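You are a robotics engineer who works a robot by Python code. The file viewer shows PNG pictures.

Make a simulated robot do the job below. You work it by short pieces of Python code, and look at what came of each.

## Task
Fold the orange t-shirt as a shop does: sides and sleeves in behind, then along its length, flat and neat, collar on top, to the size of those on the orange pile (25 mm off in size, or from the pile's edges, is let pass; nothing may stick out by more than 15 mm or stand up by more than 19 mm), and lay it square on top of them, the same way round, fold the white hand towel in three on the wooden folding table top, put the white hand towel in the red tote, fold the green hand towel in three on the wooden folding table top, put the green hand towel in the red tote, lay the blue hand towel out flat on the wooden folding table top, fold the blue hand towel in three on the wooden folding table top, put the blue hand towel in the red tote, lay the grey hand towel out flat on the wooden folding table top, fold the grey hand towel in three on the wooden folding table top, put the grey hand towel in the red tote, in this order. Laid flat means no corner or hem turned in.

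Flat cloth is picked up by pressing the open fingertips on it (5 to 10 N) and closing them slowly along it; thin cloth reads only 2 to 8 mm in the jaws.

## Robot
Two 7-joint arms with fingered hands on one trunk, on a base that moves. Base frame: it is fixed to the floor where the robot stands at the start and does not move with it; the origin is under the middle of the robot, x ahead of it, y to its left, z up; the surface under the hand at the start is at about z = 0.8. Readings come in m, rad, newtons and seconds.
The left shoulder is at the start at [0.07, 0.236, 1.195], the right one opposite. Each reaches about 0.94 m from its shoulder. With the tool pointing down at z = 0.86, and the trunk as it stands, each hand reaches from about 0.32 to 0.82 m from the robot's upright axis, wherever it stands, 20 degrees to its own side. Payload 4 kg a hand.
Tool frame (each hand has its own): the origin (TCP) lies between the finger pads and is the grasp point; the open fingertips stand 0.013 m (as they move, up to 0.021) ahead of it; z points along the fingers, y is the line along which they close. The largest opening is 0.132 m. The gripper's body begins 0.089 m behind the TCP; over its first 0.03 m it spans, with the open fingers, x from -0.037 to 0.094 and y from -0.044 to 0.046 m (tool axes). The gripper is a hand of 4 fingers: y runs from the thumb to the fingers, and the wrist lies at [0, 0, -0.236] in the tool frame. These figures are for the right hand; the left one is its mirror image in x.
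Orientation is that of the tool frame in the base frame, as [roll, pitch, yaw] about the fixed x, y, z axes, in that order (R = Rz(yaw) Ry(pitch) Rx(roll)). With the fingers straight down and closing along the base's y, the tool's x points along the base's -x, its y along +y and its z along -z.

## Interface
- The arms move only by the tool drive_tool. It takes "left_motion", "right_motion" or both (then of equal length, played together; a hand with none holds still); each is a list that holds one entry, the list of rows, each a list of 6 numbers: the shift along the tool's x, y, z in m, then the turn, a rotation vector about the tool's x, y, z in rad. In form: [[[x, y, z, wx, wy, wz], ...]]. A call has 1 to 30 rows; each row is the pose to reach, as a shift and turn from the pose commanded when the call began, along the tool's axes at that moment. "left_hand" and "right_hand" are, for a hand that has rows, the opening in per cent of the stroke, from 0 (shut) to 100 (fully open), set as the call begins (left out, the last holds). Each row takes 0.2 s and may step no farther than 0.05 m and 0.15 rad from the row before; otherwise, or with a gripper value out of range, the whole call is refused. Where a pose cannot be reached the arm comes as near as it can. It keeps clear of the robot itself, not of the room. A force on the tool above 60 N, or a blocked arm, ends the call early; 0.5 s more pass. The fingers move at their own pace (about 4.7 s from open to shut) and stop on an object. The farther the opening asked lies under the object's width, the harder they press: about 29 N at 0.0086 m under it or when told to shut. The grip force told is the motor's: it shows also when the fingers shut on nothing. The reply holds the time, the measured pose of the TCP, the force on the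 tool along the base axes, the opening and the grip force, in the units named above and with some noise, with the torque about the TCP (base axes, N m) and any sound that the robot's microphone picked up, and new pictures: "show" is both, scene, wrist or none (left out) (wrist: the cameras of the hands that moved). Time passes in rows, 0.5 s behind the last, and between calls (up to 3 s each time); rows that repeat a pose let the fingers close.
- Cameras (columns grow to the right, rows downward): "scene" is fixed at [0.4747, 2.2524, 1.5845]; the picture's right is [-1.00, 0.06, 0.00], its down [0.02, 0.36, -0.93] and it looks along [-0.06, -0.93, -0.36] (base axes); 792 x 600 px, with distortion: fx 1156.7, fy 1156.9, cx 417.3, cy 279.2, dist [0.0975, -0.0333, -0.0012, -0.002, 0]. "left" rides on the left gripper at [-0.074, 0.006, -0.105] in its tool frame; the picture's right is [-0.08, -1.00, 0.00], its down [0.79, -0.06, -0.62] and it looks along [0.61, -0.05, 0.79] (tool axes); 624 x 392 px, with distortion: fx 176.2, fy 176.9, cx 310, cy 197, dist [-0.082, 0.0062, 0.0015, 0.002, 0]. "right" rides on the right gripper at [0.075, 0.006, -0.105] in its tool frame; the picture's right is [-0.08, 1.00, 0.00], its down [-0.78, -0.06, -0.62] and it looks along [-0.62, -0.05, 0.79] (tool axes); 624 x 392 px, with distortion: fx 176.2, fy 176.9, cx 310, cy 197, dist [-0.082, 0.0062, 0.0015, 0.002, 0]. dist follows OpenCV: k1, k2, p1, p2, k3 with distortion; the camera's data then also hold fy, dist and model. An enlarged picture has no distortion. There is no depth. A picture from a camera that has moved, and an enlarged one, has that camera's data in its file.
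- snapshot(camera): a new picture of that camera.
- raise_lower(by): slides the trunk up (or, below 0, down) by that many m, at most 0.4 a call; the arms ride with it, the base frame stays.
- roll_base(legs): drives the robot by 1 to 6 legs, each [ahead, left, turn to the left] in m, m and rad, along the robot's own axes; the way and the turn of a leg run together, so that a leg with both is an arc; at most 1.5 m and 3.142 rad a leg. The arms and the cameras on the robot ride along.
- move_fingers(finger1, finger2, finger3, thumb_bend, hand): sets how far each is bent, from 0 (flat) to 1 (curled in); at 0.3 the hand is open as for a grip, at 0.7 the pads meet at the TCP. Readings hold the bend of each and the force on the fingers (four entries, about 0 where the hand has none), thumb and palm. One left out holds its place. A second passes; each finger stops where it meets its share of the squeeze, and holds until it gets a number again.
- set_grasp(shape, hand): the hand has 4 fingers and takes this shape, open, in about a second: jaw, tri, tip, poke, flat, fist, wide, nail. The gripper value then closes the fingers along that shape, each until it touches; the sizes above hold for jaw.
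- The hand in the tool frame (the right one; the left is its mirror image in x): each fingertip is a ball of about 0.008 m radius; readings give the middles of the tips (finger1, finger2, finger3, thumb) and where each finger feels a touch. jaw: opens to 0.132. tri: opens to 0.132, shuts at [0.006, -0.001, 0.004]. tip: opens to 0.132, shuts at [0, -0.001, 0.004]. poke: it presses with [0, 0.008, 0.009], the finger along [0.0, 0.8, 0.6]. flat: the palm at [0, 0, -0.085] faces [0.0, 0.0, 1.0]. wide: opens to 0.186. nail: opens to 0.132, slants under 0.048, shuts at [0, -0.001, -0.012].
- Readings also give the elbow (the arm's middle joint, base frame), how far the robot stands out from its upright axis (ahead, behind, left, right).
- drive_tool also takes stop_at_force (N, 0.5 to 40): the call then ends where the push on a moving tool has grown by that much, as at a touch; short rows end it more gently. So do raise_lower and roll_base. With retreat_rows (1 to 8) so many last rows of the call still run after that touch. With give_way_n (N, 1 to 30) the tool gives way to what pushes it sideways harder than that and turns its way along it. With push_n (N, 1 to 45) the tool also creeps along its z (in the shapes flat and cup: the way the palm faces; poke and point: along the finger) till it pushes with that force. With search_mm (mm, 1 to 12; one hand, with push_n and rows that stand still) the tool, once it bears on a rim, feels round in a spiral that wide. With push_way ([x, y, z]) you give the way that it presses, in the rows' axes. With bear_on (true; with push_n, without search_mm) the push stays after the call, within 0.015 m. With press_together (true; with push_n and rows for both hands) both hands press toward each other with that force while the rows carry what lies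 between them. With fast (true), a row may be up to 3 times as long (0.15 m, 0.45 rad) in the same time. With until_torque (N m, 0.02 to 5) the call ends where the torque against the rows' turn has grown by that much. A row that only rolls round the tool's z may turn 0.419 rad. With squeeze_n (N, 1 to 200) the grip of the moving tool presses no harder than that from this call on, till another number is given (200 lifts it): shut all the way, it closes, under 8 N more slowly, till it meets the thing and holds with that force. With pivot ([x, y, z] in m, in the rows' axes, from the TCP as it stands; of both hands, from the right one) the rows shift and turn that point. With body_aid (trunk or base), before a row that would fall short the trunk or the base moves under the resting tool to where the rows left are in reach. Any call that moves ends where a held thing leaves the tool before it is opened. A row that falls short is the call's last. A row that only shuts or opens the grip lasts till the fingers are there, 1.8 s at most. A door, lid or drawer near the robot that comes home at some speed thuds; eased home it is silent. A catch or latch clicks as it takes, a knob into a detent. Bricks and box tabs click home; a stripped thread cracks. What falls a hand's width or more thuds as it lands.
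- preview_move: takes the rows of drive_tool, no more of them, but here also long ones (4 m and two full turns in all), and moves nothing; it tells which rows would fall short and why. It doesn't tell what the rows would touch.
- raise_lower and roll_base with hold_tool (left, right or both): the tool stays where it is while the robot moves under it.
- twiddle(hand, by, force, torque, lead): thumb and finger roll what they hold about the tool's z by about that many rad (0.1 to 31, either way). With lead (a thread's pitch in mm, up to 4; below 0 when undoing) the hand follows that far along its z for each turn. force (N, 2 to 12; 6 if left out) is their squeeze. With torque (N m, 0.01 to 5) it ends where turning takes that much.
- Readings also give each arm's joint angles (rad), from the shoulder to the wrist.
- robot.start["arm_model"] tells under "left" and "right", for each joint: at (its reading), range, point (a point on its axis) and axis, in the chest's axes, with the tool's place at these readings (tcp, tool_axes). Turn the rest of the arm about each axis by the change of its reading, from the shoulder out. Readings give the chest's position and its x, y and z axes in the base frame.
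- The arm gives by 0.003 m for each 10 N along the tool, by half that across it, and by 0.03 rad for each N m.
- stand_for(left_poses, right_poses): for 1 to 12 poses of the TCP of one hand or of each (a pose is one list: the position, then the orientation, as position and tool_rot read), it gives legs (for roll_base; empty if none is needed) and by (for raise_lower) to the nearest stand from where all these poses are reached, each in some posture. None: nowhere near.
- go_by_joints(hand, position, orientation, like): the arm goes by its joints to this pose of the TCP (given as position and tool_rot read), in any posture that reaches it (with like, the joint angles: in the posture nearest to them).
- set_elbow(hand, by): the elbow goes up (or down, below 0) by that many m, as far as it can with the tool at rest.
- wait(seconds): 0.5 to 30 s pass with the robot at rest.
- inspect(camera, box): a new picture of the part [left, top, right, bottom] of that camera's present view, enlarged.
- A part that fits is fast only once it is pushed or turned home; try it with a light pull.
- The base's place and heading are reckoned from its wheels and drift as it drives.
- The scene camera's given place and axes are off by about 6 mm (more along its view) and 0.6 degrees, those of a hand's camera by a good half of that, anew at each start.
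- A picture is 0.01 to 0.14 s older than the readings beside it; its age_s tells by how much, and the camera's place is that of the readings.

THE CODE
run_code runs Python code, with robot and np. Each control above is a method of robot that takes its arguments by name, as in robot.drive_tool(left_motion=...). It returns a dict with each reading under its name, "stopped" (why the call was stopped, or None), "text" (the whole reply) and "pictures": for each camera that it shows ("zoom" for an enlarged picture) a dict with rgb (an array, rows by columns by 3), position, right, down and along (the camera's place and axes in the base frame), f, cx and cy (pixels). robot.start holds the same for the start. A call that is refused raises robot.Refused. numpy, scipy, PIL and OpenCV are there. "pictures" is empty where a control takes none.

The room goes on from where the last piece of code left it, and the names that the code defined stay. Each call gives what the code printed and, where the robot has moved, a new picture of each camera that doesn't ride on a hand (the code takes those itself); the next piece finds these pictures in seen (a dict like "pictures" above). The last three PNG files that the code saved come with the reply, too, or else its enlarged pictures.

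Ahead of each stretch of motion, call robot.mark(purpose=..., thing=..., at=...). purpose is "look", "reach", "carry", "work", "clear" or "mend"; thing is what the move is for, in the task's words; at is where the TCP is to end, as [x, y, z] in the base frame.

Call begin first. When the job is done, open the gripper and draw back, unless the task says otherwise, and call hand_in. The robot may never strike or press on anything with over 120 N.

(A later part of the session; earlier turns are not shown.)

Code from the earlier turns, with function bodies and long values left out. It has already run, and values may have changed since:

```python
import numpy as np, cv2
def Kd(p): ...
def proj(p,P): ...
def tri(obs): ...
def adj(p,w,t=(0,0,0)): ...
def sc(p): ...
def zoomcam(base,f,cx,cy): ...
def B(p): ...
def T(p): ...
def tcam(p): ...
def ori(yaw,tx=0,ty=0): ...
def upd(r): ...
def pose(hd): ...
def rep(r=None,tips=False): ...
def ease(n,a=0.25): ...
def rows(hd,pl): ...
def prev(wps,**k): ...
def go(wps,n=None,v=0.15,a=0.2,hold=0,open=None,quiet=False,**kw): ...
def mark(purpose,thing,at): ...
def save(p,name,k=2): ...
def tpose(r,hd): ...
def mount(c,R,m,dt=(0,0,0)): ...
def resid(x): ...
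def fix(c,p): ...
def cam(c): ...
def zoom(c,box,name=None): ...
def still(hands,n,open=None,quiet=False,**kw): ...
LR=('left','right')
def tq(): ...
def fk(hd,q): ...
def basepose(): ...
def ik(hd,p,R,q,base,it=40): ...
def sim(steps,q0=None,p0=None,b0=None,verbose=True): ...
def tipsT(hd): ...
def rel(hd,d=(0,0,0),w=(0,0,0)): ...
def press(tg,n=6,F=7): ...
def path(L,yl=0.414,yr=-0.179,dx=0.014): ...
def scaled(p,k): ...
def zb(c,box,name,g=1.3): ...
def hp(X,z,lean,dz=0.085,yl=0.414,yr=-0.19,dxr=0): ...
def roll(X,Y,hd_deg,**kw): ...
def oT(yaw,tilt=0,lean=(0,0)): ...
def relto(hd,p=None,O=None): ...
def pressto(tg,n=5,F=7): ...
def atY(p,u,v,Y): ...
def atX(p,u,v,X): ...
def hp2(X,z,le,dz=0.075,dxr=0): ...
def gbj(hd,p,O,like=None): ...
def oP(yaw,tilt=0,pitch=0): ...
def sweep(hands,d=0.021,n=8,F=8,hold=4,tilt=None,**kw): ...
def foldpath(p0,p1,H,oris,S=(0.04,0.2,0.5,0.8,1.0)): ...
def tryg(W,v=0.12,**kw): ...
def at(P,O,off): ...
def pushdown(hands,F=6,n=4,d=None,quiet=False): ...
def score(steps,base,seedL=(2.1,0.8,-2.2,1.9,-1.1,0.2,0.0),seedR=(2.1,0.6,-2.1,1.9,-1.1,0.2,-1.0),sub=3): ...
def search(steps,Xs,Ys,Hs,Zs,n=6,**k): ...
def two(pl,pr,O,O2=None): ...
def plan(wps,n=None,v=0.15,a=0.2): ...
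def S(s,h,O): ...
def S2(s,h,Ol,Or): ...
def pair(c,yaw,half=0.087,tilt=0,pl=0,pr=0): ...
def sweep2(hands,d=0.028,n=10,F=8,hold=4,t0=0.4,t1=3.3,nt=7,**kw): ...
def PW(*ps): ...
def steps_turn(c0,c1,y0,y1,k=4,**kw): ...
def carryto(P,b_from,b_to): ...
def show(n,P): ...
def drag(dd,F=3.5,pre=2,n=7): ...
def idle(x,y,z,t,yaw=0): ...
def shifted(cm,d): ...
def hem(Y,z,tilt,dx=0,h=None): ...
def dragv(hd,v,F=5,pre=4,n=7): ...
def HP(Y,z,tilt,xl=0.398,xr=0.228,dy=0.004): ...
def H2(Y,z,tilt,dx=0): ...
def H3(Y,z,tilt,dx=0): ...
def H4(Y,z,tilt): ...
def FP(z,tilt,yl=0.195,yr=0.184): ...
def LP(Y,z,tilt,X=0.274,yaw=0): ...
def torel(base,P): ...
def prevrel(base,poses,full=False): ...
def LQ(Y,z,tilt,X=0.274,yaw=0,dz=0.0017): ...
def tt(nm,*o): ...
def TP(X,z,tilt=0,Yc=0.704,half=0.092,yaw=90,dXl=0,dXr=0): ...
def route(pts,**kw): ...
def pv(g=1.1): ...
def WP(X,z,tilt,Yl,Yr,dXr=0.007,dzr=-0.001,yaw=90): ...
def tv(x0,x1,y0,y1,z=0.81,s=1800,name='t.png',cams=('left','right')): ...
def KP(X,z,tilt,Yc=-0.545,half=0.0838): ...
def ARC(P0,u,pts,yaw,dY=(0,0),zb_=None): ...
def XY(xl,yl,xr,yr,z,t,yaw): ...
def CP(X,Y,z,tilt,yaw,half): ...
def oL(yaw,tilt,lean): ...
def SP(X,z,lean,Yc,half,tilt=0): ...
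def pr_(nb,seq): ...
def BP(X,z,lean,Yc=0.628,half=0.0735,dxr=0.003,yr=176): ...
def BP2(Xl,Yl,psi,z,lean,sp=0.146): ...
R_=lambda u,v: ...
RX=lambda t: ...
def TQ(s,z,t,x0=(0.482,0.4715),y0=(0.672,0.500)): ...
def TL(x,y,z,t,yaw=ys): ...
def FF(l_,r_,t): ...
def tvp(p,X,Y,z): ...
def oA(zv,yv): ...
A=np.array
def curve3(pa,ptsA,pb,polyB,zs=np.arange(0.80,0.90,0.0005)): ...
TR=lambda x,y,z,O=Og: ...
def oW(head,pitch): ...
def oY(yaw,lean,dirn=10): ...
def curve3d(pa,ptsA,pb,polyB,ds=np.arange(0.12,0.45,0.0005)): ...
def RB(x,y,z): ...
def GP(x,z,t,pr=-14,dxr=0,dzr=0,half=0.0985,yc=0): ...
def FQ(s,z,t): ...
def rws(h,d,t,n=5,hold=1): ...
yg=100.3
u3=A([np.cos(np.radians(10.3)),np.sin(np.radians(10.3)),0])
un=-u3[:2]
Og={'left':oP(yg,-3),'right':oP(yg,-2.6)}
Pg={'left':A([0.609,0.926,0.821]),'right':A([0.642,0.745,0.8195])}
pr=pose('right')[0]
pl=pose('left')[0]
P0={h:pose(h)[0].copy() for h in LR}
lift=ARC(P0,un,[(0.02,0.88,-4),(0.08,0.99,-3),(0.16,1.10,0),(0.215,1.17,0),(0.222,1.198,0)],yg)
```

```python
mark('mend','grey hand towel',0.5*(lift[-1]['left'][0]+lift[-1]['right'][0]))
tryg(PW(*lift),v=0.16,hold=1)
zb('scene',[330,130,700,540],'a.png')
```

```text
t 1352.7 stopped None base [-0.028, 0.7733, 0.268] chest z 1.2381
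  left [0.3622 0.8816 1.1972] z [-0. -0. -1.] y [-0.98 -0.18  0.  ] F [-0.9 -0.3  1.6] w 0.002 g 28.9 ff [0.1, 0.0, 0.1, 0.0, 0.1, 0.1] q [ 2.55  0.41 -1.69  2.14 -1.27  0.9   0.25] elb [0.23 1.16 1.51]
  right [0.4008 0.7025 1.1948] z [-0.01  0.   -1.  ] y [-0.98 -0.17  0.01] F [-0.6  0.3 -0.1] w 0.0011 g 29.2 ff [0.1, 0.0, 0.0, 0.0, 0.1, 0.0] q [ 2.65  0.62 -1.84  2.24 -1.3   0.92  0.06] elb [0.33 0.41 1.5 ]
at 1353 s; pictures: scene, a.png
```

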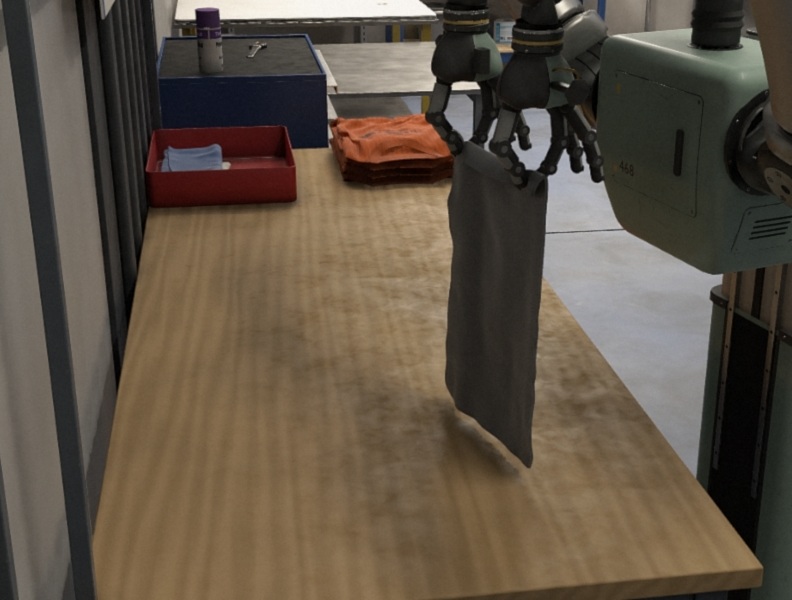

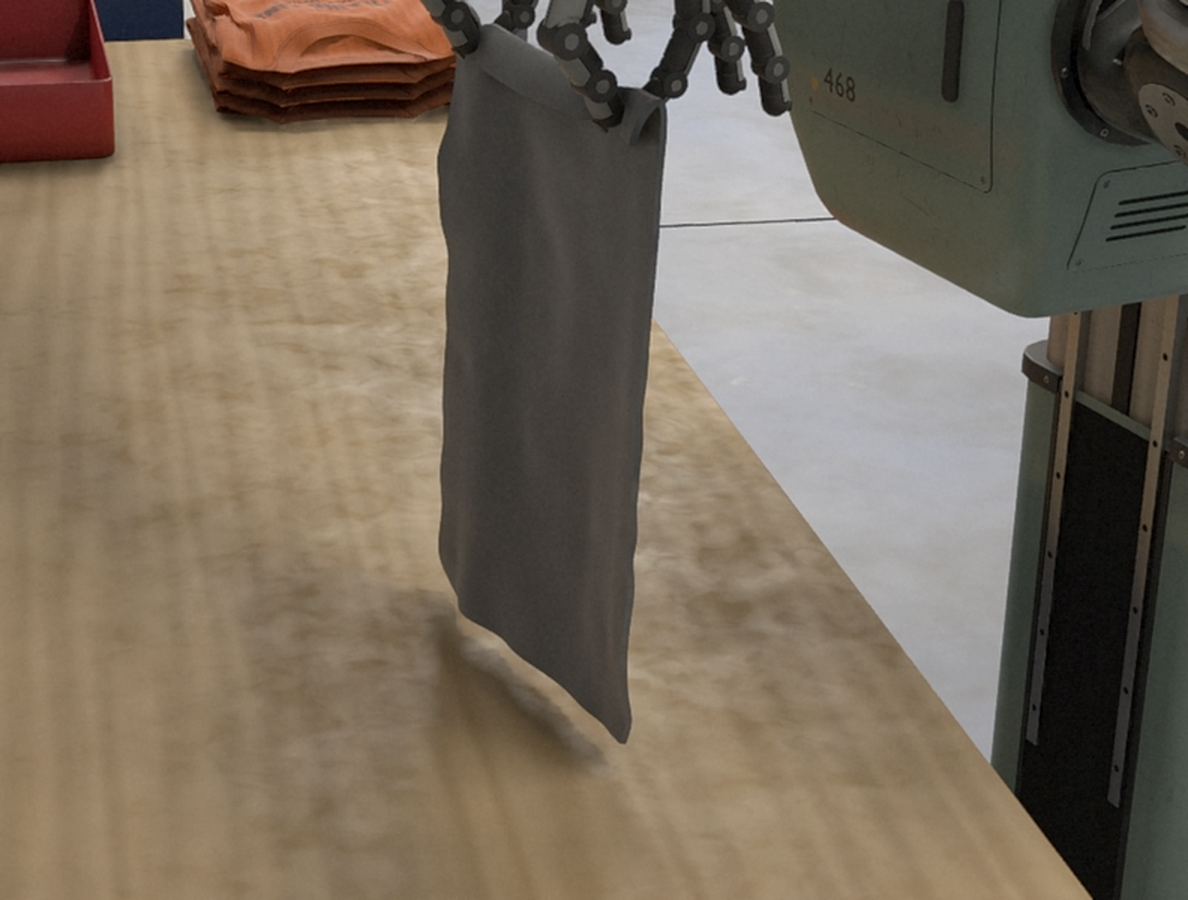

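```python
P0={h:pose(h)[0].copy() for h in LR};P0['right'][2]=P0['left'][2]
lay=ARC(P0,u3[:2],[(0.03,1.180,0),(0.085,1.127,0),(0.16,1.052,0),(0.235,0.977,0),(0.285,0.928,0),(0.292,0.908,0),(0.262,0.898,2),(0.228,0.875,4)],yg)
mark('work','grey hand towel',0.5*(lay[-1]['left'][0]+lay[-1]['right'][0]))
tryg(PW(*lay),v=0.14)
zb('scene',[235,380,560,560],'a.png');tv(0.32,0.74,0.60,1.02,z=0.810,s=1800)
```

```text
t 1359.0 stopped None base [-0.028, 0.7733, 0.268] chest z 1.2389
  left [0.587  0.9215 0.8754] z [ 0.07  0.01 -1.  ] y [-0.98 -0.17 -0.07] F [-1.  -0.5  1.8] w 0.0022 g 28.9 ff [0.0, 0.0, 0.1, 0.1, 0.1, 0.1] q [ 1.87  0.16 -2.19  1.56 -1.    0.23 -0.18] elb [0.39 1.11 1.32]
  right [0.6266 0.7429 0.8742] z [ 0.07  0.01 -1.  ] y [-0.98 -0.18 -0.07] F [-0.2  0.8  0.3] w 0.0011 g 28.9 ff [0.1, 0.1, 0.0, 0.0, 0.1, 0.0] q [ 1.85  0.38 -2.17  1.63 -1.04  0.16 -0.34] elb [0.49 0.51 1.31]
at 1359 s; pictures: scene, a.png, t.png
```

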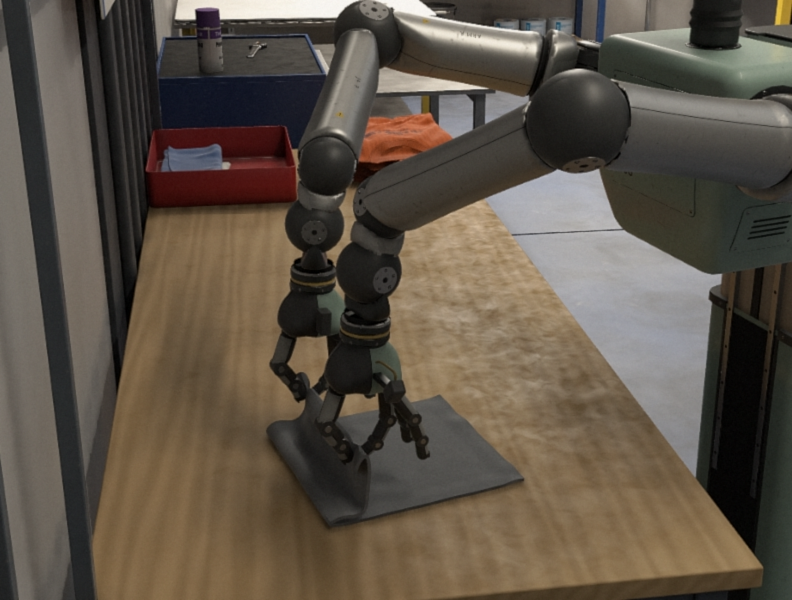

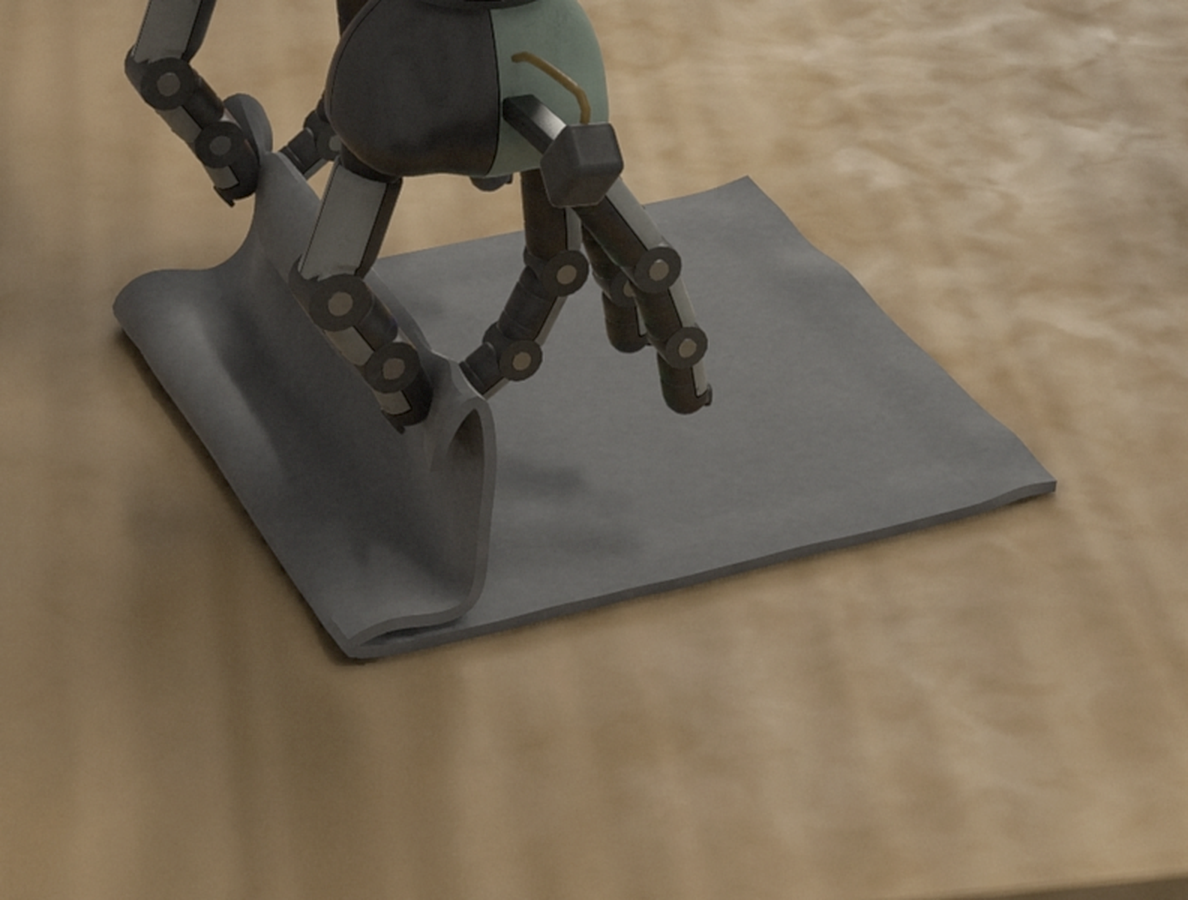

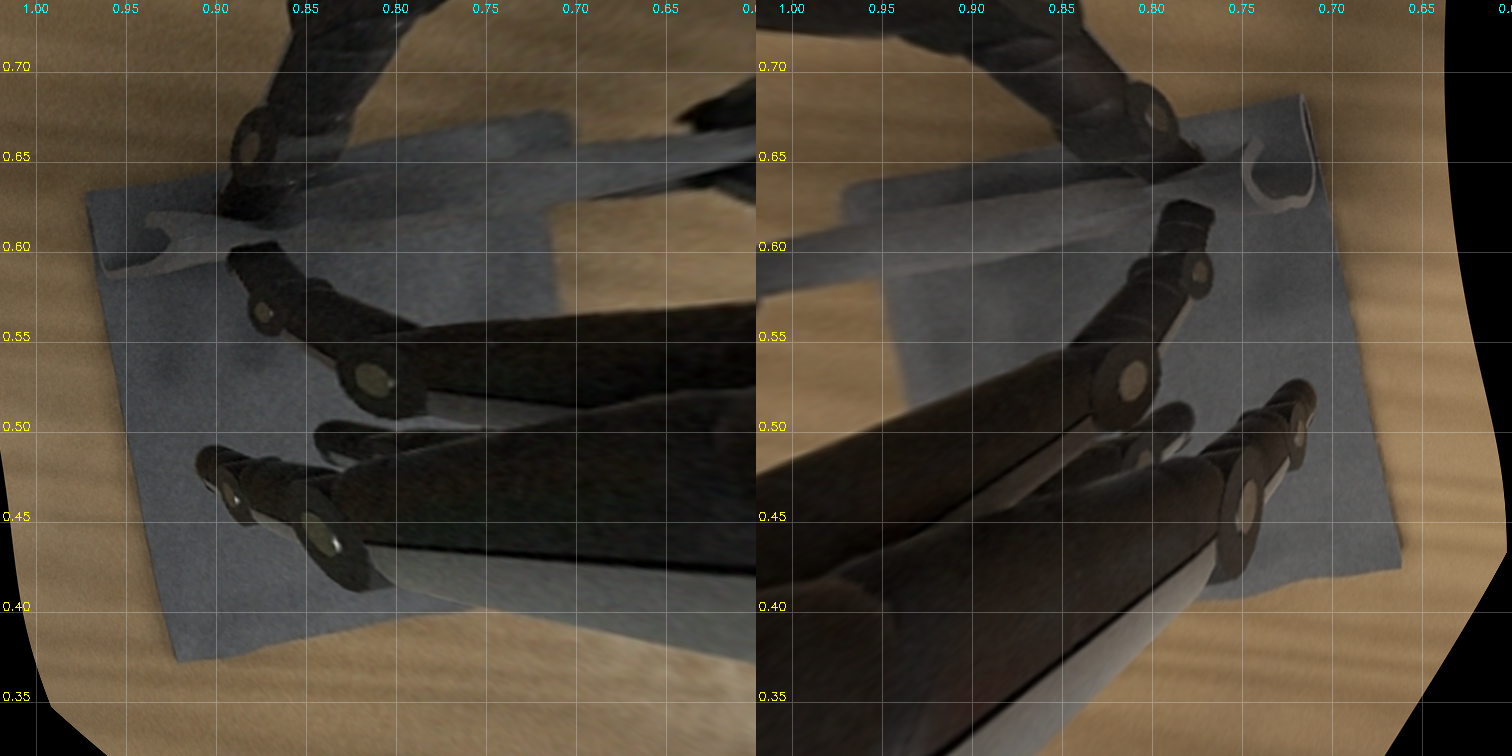

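```python
lay=ARC(P0,u3[:2],[(0.258,0.902,2),(0.290,0.911,0),(0.309,0.892,0),(0.300,0.886,0),(0.275,0.880,2),(0.242,0.862,4)],yg)
tryg(PW(*lay),v=0.08)
zb('scene',[235,380,560,560],'a.png');tv(0.32,0.74,0.60,1.02,z=0.810,s=1800)
```

```text
t 1362.5 stopped None base [-0.028, 0.7733, 0.268] chest z 1.2372
  left [0.6006 0.925  0.8615] z [ 0.07  0.01 -1.  ] y [-0.98 -0.18 -0.07] F [-0.8 -0.4  1.8] w 0.0022 g 28.8 ff [0.1, 0.0, 0.0, 0.0, 0.0, 0.1] q [ 1.8   0.17 -2.14  1.48 -1.04  0.2  -0.24] elb [0.4  1.11 1.3 ]
  right [0.639  0.7463 0.8606] z [ 0.07  0.01 -1.  ] y [-0.98 -0.18 -0.07] F [-0.1  0.8  0.1] w 0.0011 g 29.4 ff [0.1, 0.0, 0.0, 0.0, 0.1, 0.0] q [ 1.82  0.35 -2.18  1.56 -1.02  0.18 -0.37] elb [0.49 0.52 1.3 ]
at 1363 s; pictures: scene, a.png, t.png
```

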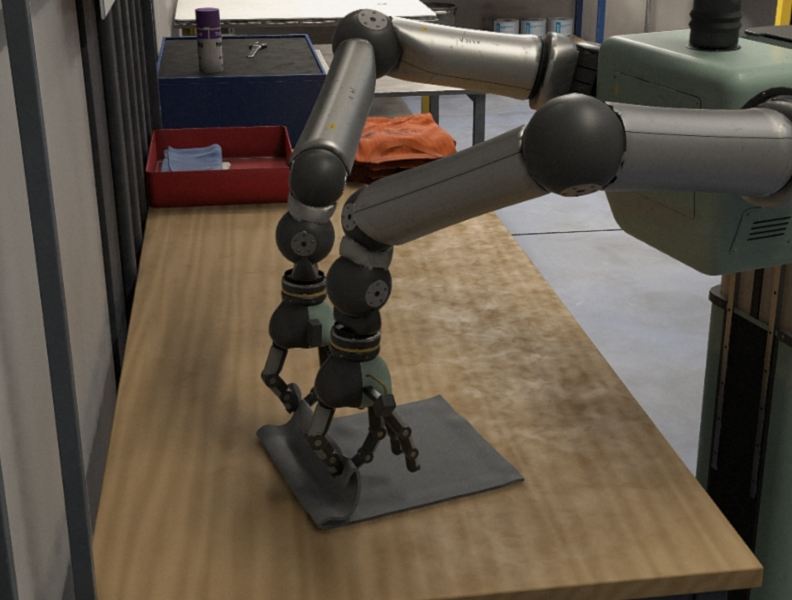

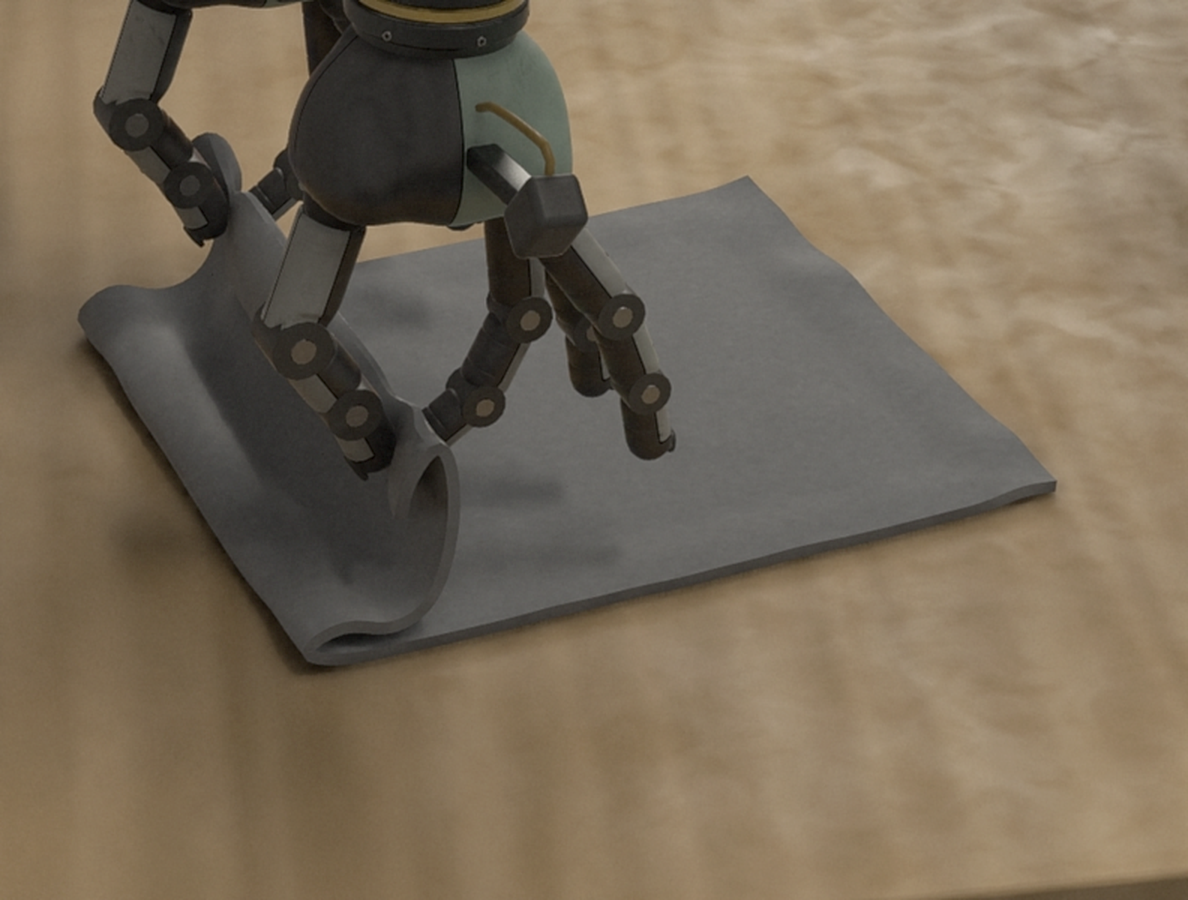

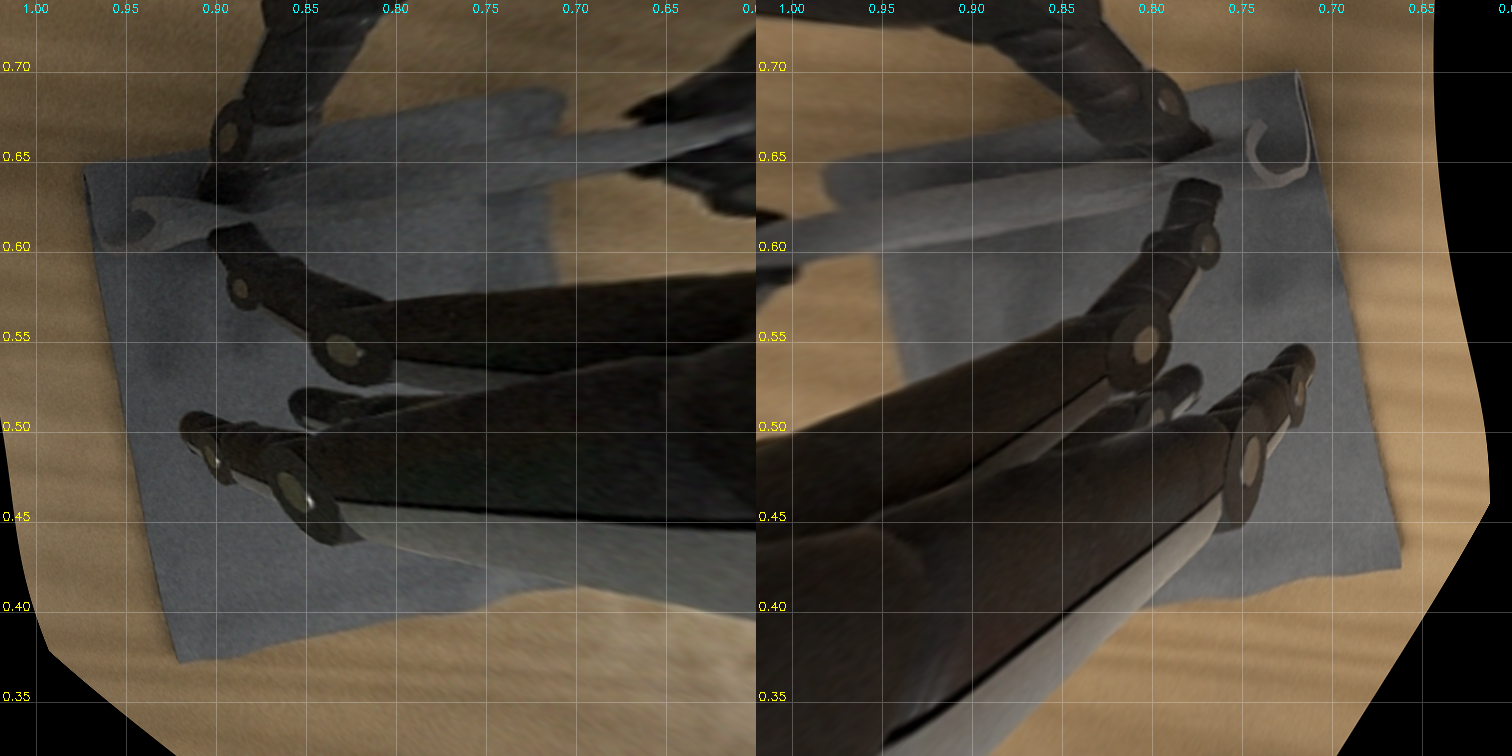

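```python
lay=ARC(P0,u3[:2],[(0.224,0.846,4),(0.215,0.830,2)],yg)
tryg(PW(*lay),v=0.07)
zb('scene',[235,380,560,560],'a.png');tv(0.32,0.74,0.60,1.02,z=0.812,s=1800)
```

```text
t 1363.7 stopped None base [-0.028, 0.7733, 0.268] chest z 1.2372
  left [0.5739 0.9206 0.8304] z [ 0.04  0.01 -1.  ] y [-0.98 -0.18 -0.04] F [-1.  -0.5  1.4] w 0.0022 g 28.9 ff [0.1, 0.0, 0.0, 0.1, 0.0, 0.0] q [ 1.74  0.18 -2.15  1.53 -1.02  0.15 -0.21] elb [0.4  1.11 1.28]
  right [0.6132 0.7403 0.8286] z [ 0.04  0.01 -1.  ] y [-0.98 -0.18 -0.04] F [-0.2  0.9  0.2] w 0.0011 g 28.5 ff [0.1, 0.1, 0.1, 0.0, 0.0, 0.0] q [ 1.77  0.37 -2.19  1.61 -1.    0.12 -0.34] elb [0.49 0.51 1.28]
at 1364 s; pictures: scene, a.png, t.png
```

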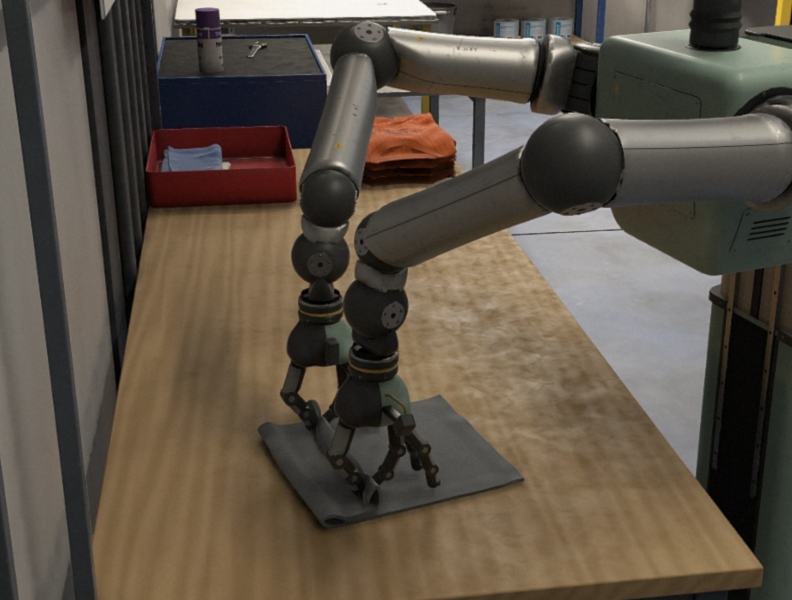

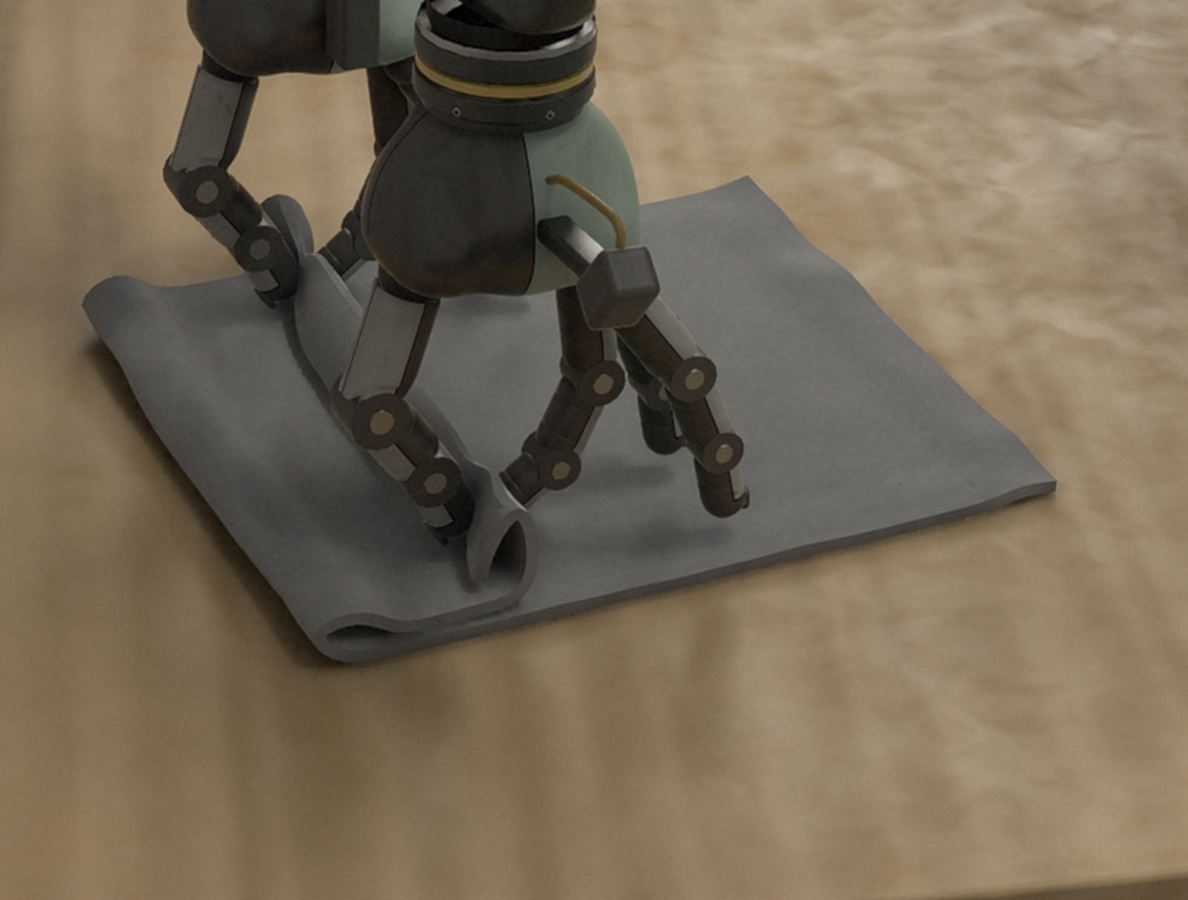

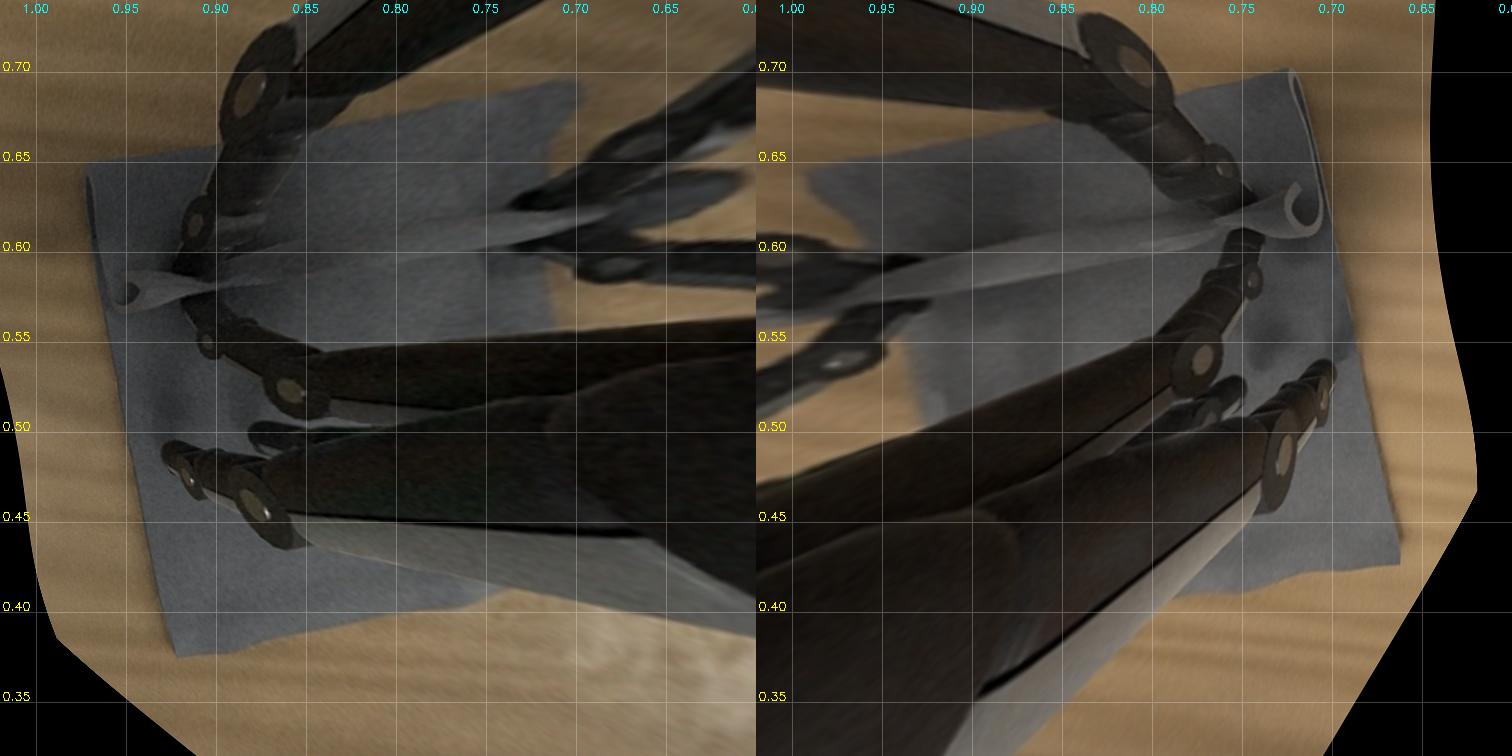

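```python
still(LR,4,open=45)
zb('scene',[235,380,560,560],'a.png');pv(1.5);tv(0.32,0.74,0.60,1.02,z=0.814,s=1800)
```

```text
t 1365.4 stopped None base [-0.028, 0.7733, 0.268] chest z 1.2372
  left [0.5739 0.9205 0.8297] z [ 0.04  0.01 -1.  ] y [-0.98 -0.18 -0.04] F [-1.1 -0.4  1.4] w 0.0601 g 0.1 ff [0.1, 0.0, 0.0, 0.0, 0.0, 0.0] q [ 1.74  0.18 -2.15  1.53 -1.02  0.15 -0.21] elb [0.4  1.11 1.28]
  right [0.6125 0.7407 0.828 ] z [ 0.04  0.01 -1.  ] y [-0.98 -0.18 -0.04] F [-0.4  0.2  0.4] w 0.0603 g 0.0 ff [0.1, 0.1, 0.1, 0.0, 0.0, 0.1] q [ 1.77  0.37 -2.19  1.61 -1.    0.12 -0.34] elb [0.49 0.51 1.28]
at 1365 s; pictures: scene, a.png, lr.png, t.png
```

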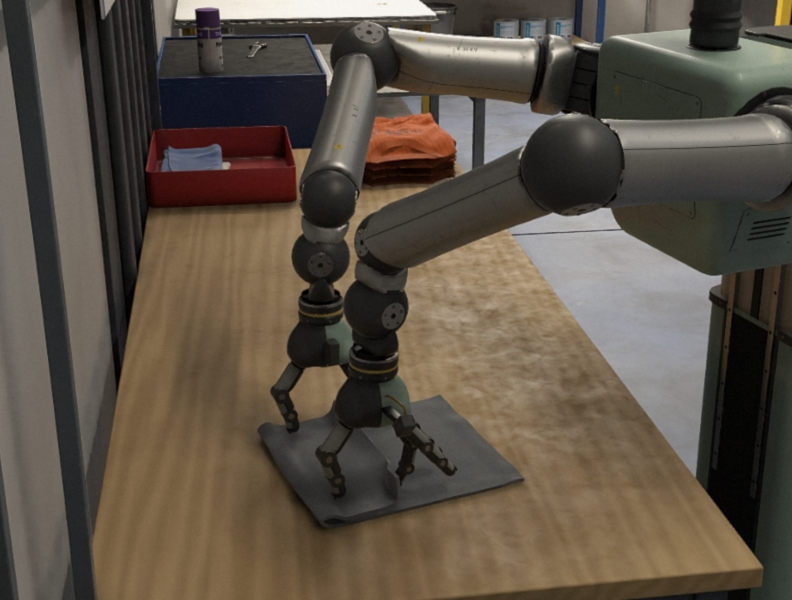

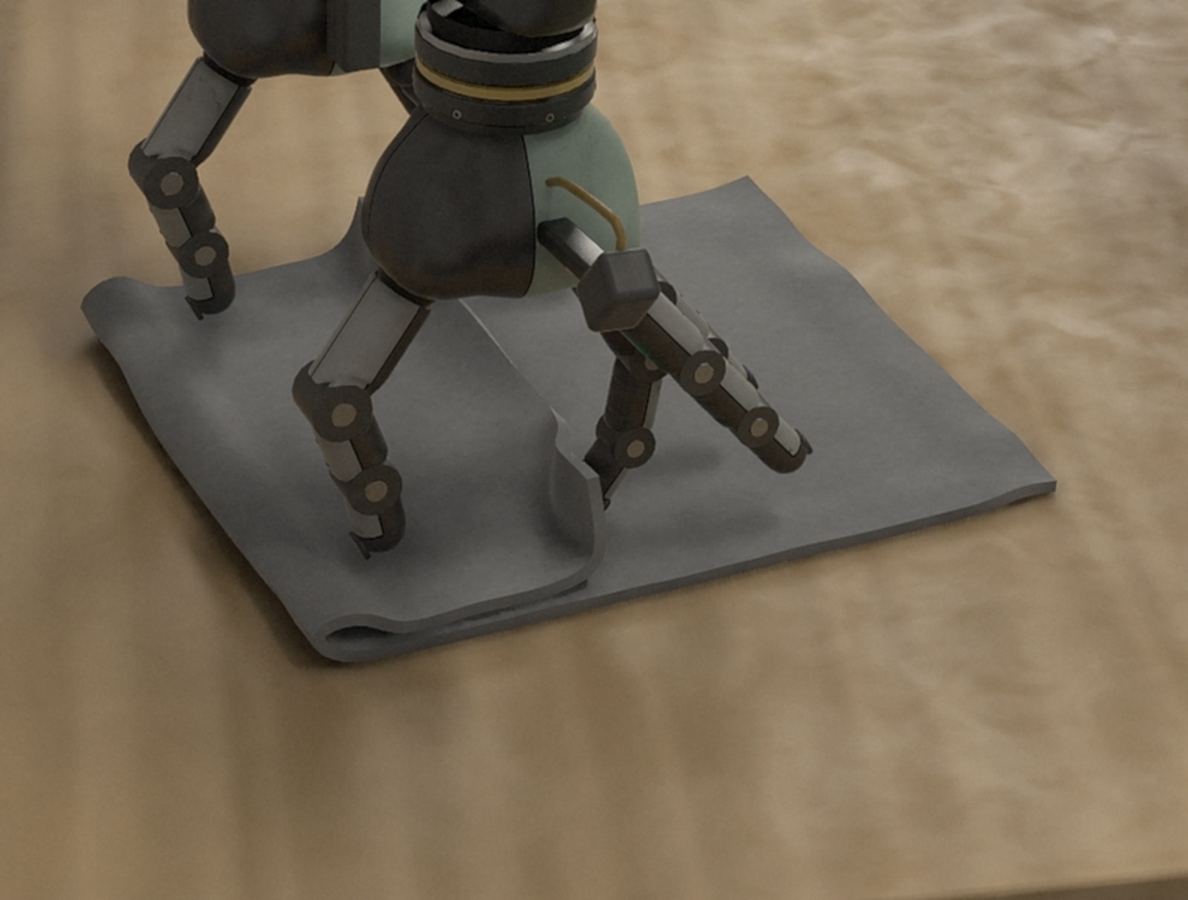

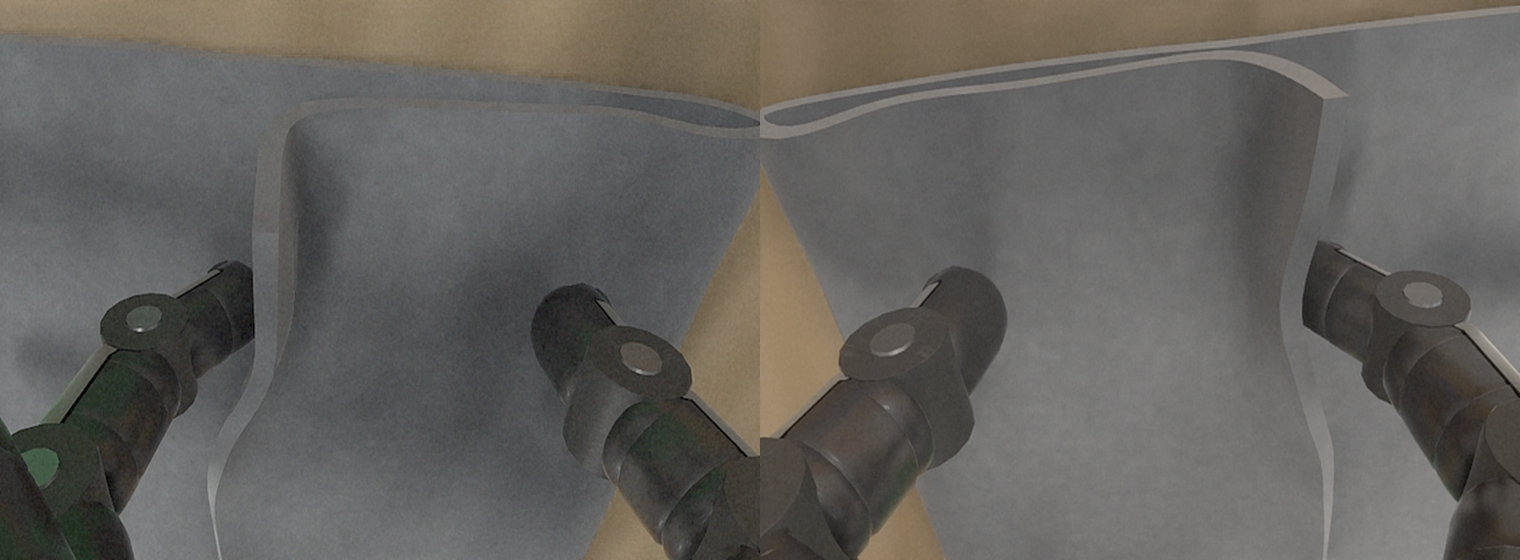

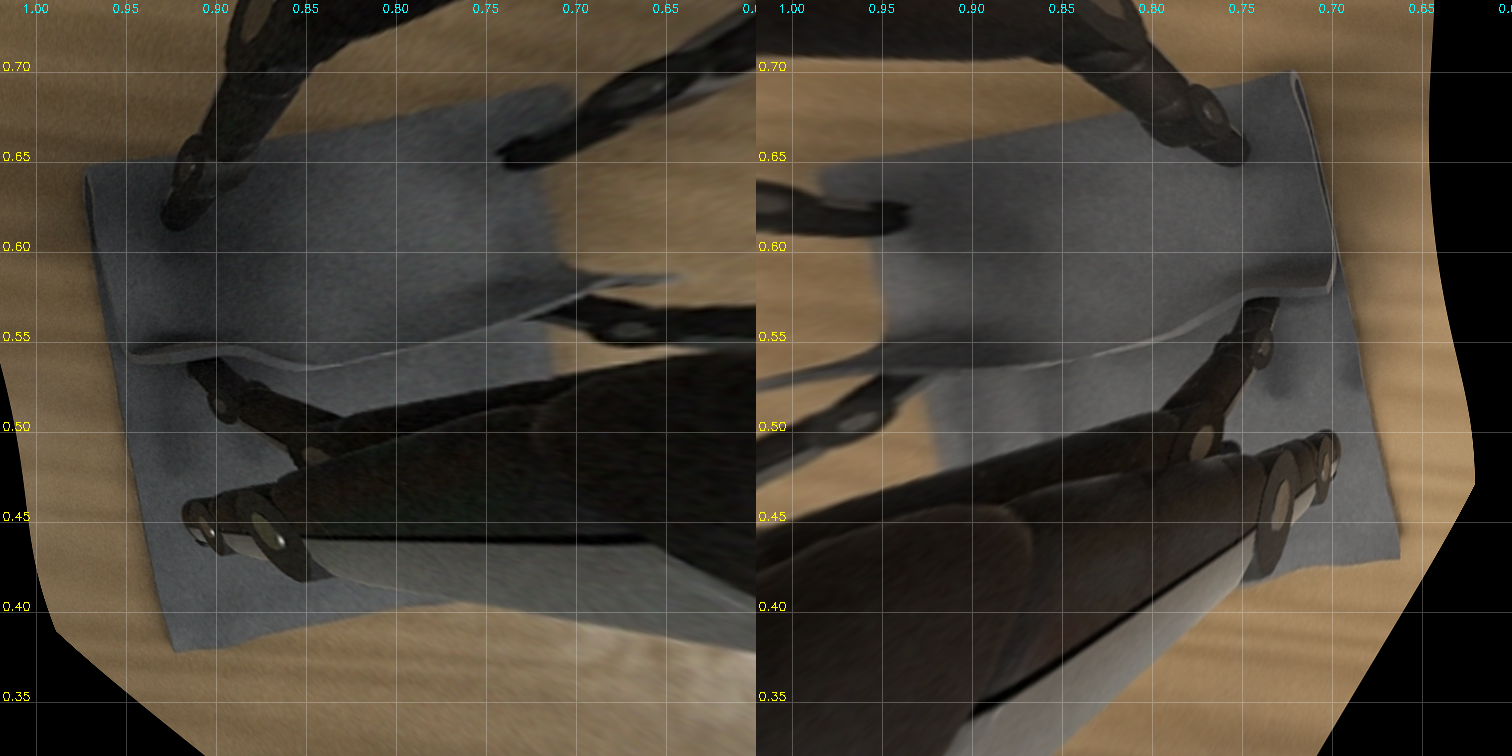

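```python
On=oP(yg,1.8)
Pn={'left':A([0.4005,0.884,0.8205]),'right':A([0.4375,0.706,0.8185])}
mark('reach','grey hand towel',0.5*(Pn['left']+Pn['right']))
W={h:[(pose(h)[0]-u3*0.025+[0,0,0.002],oP(yg,1)),(pose(h)[0]-u3*0.055+[0,0,0.014],oP(yg,1)),(pose(h)[0]-u3*0.11+[0,0,0.028],On),(Pn[h]+[0,0,0.022],On)] for h in LR}
tryg(W,v=0.10,open=40,quiet=True)
for h in LR: print(h,np.round(tipsT(h)[[1,3]],4))
zb('scene',[235,380,560,560],'a.png');tv(0.32,0.74,0.60,1.02,z=0.809,s=1800)
```

```text
left [[0.3672 0.878  0.8369]
 [0.4361 0.8898 0.8396]]
right [[0.404  0.7001 0.8354]
 [0.4726 0.7122 0.8376]]
at 1368 s; pictures: scene, a.png, t.png
```

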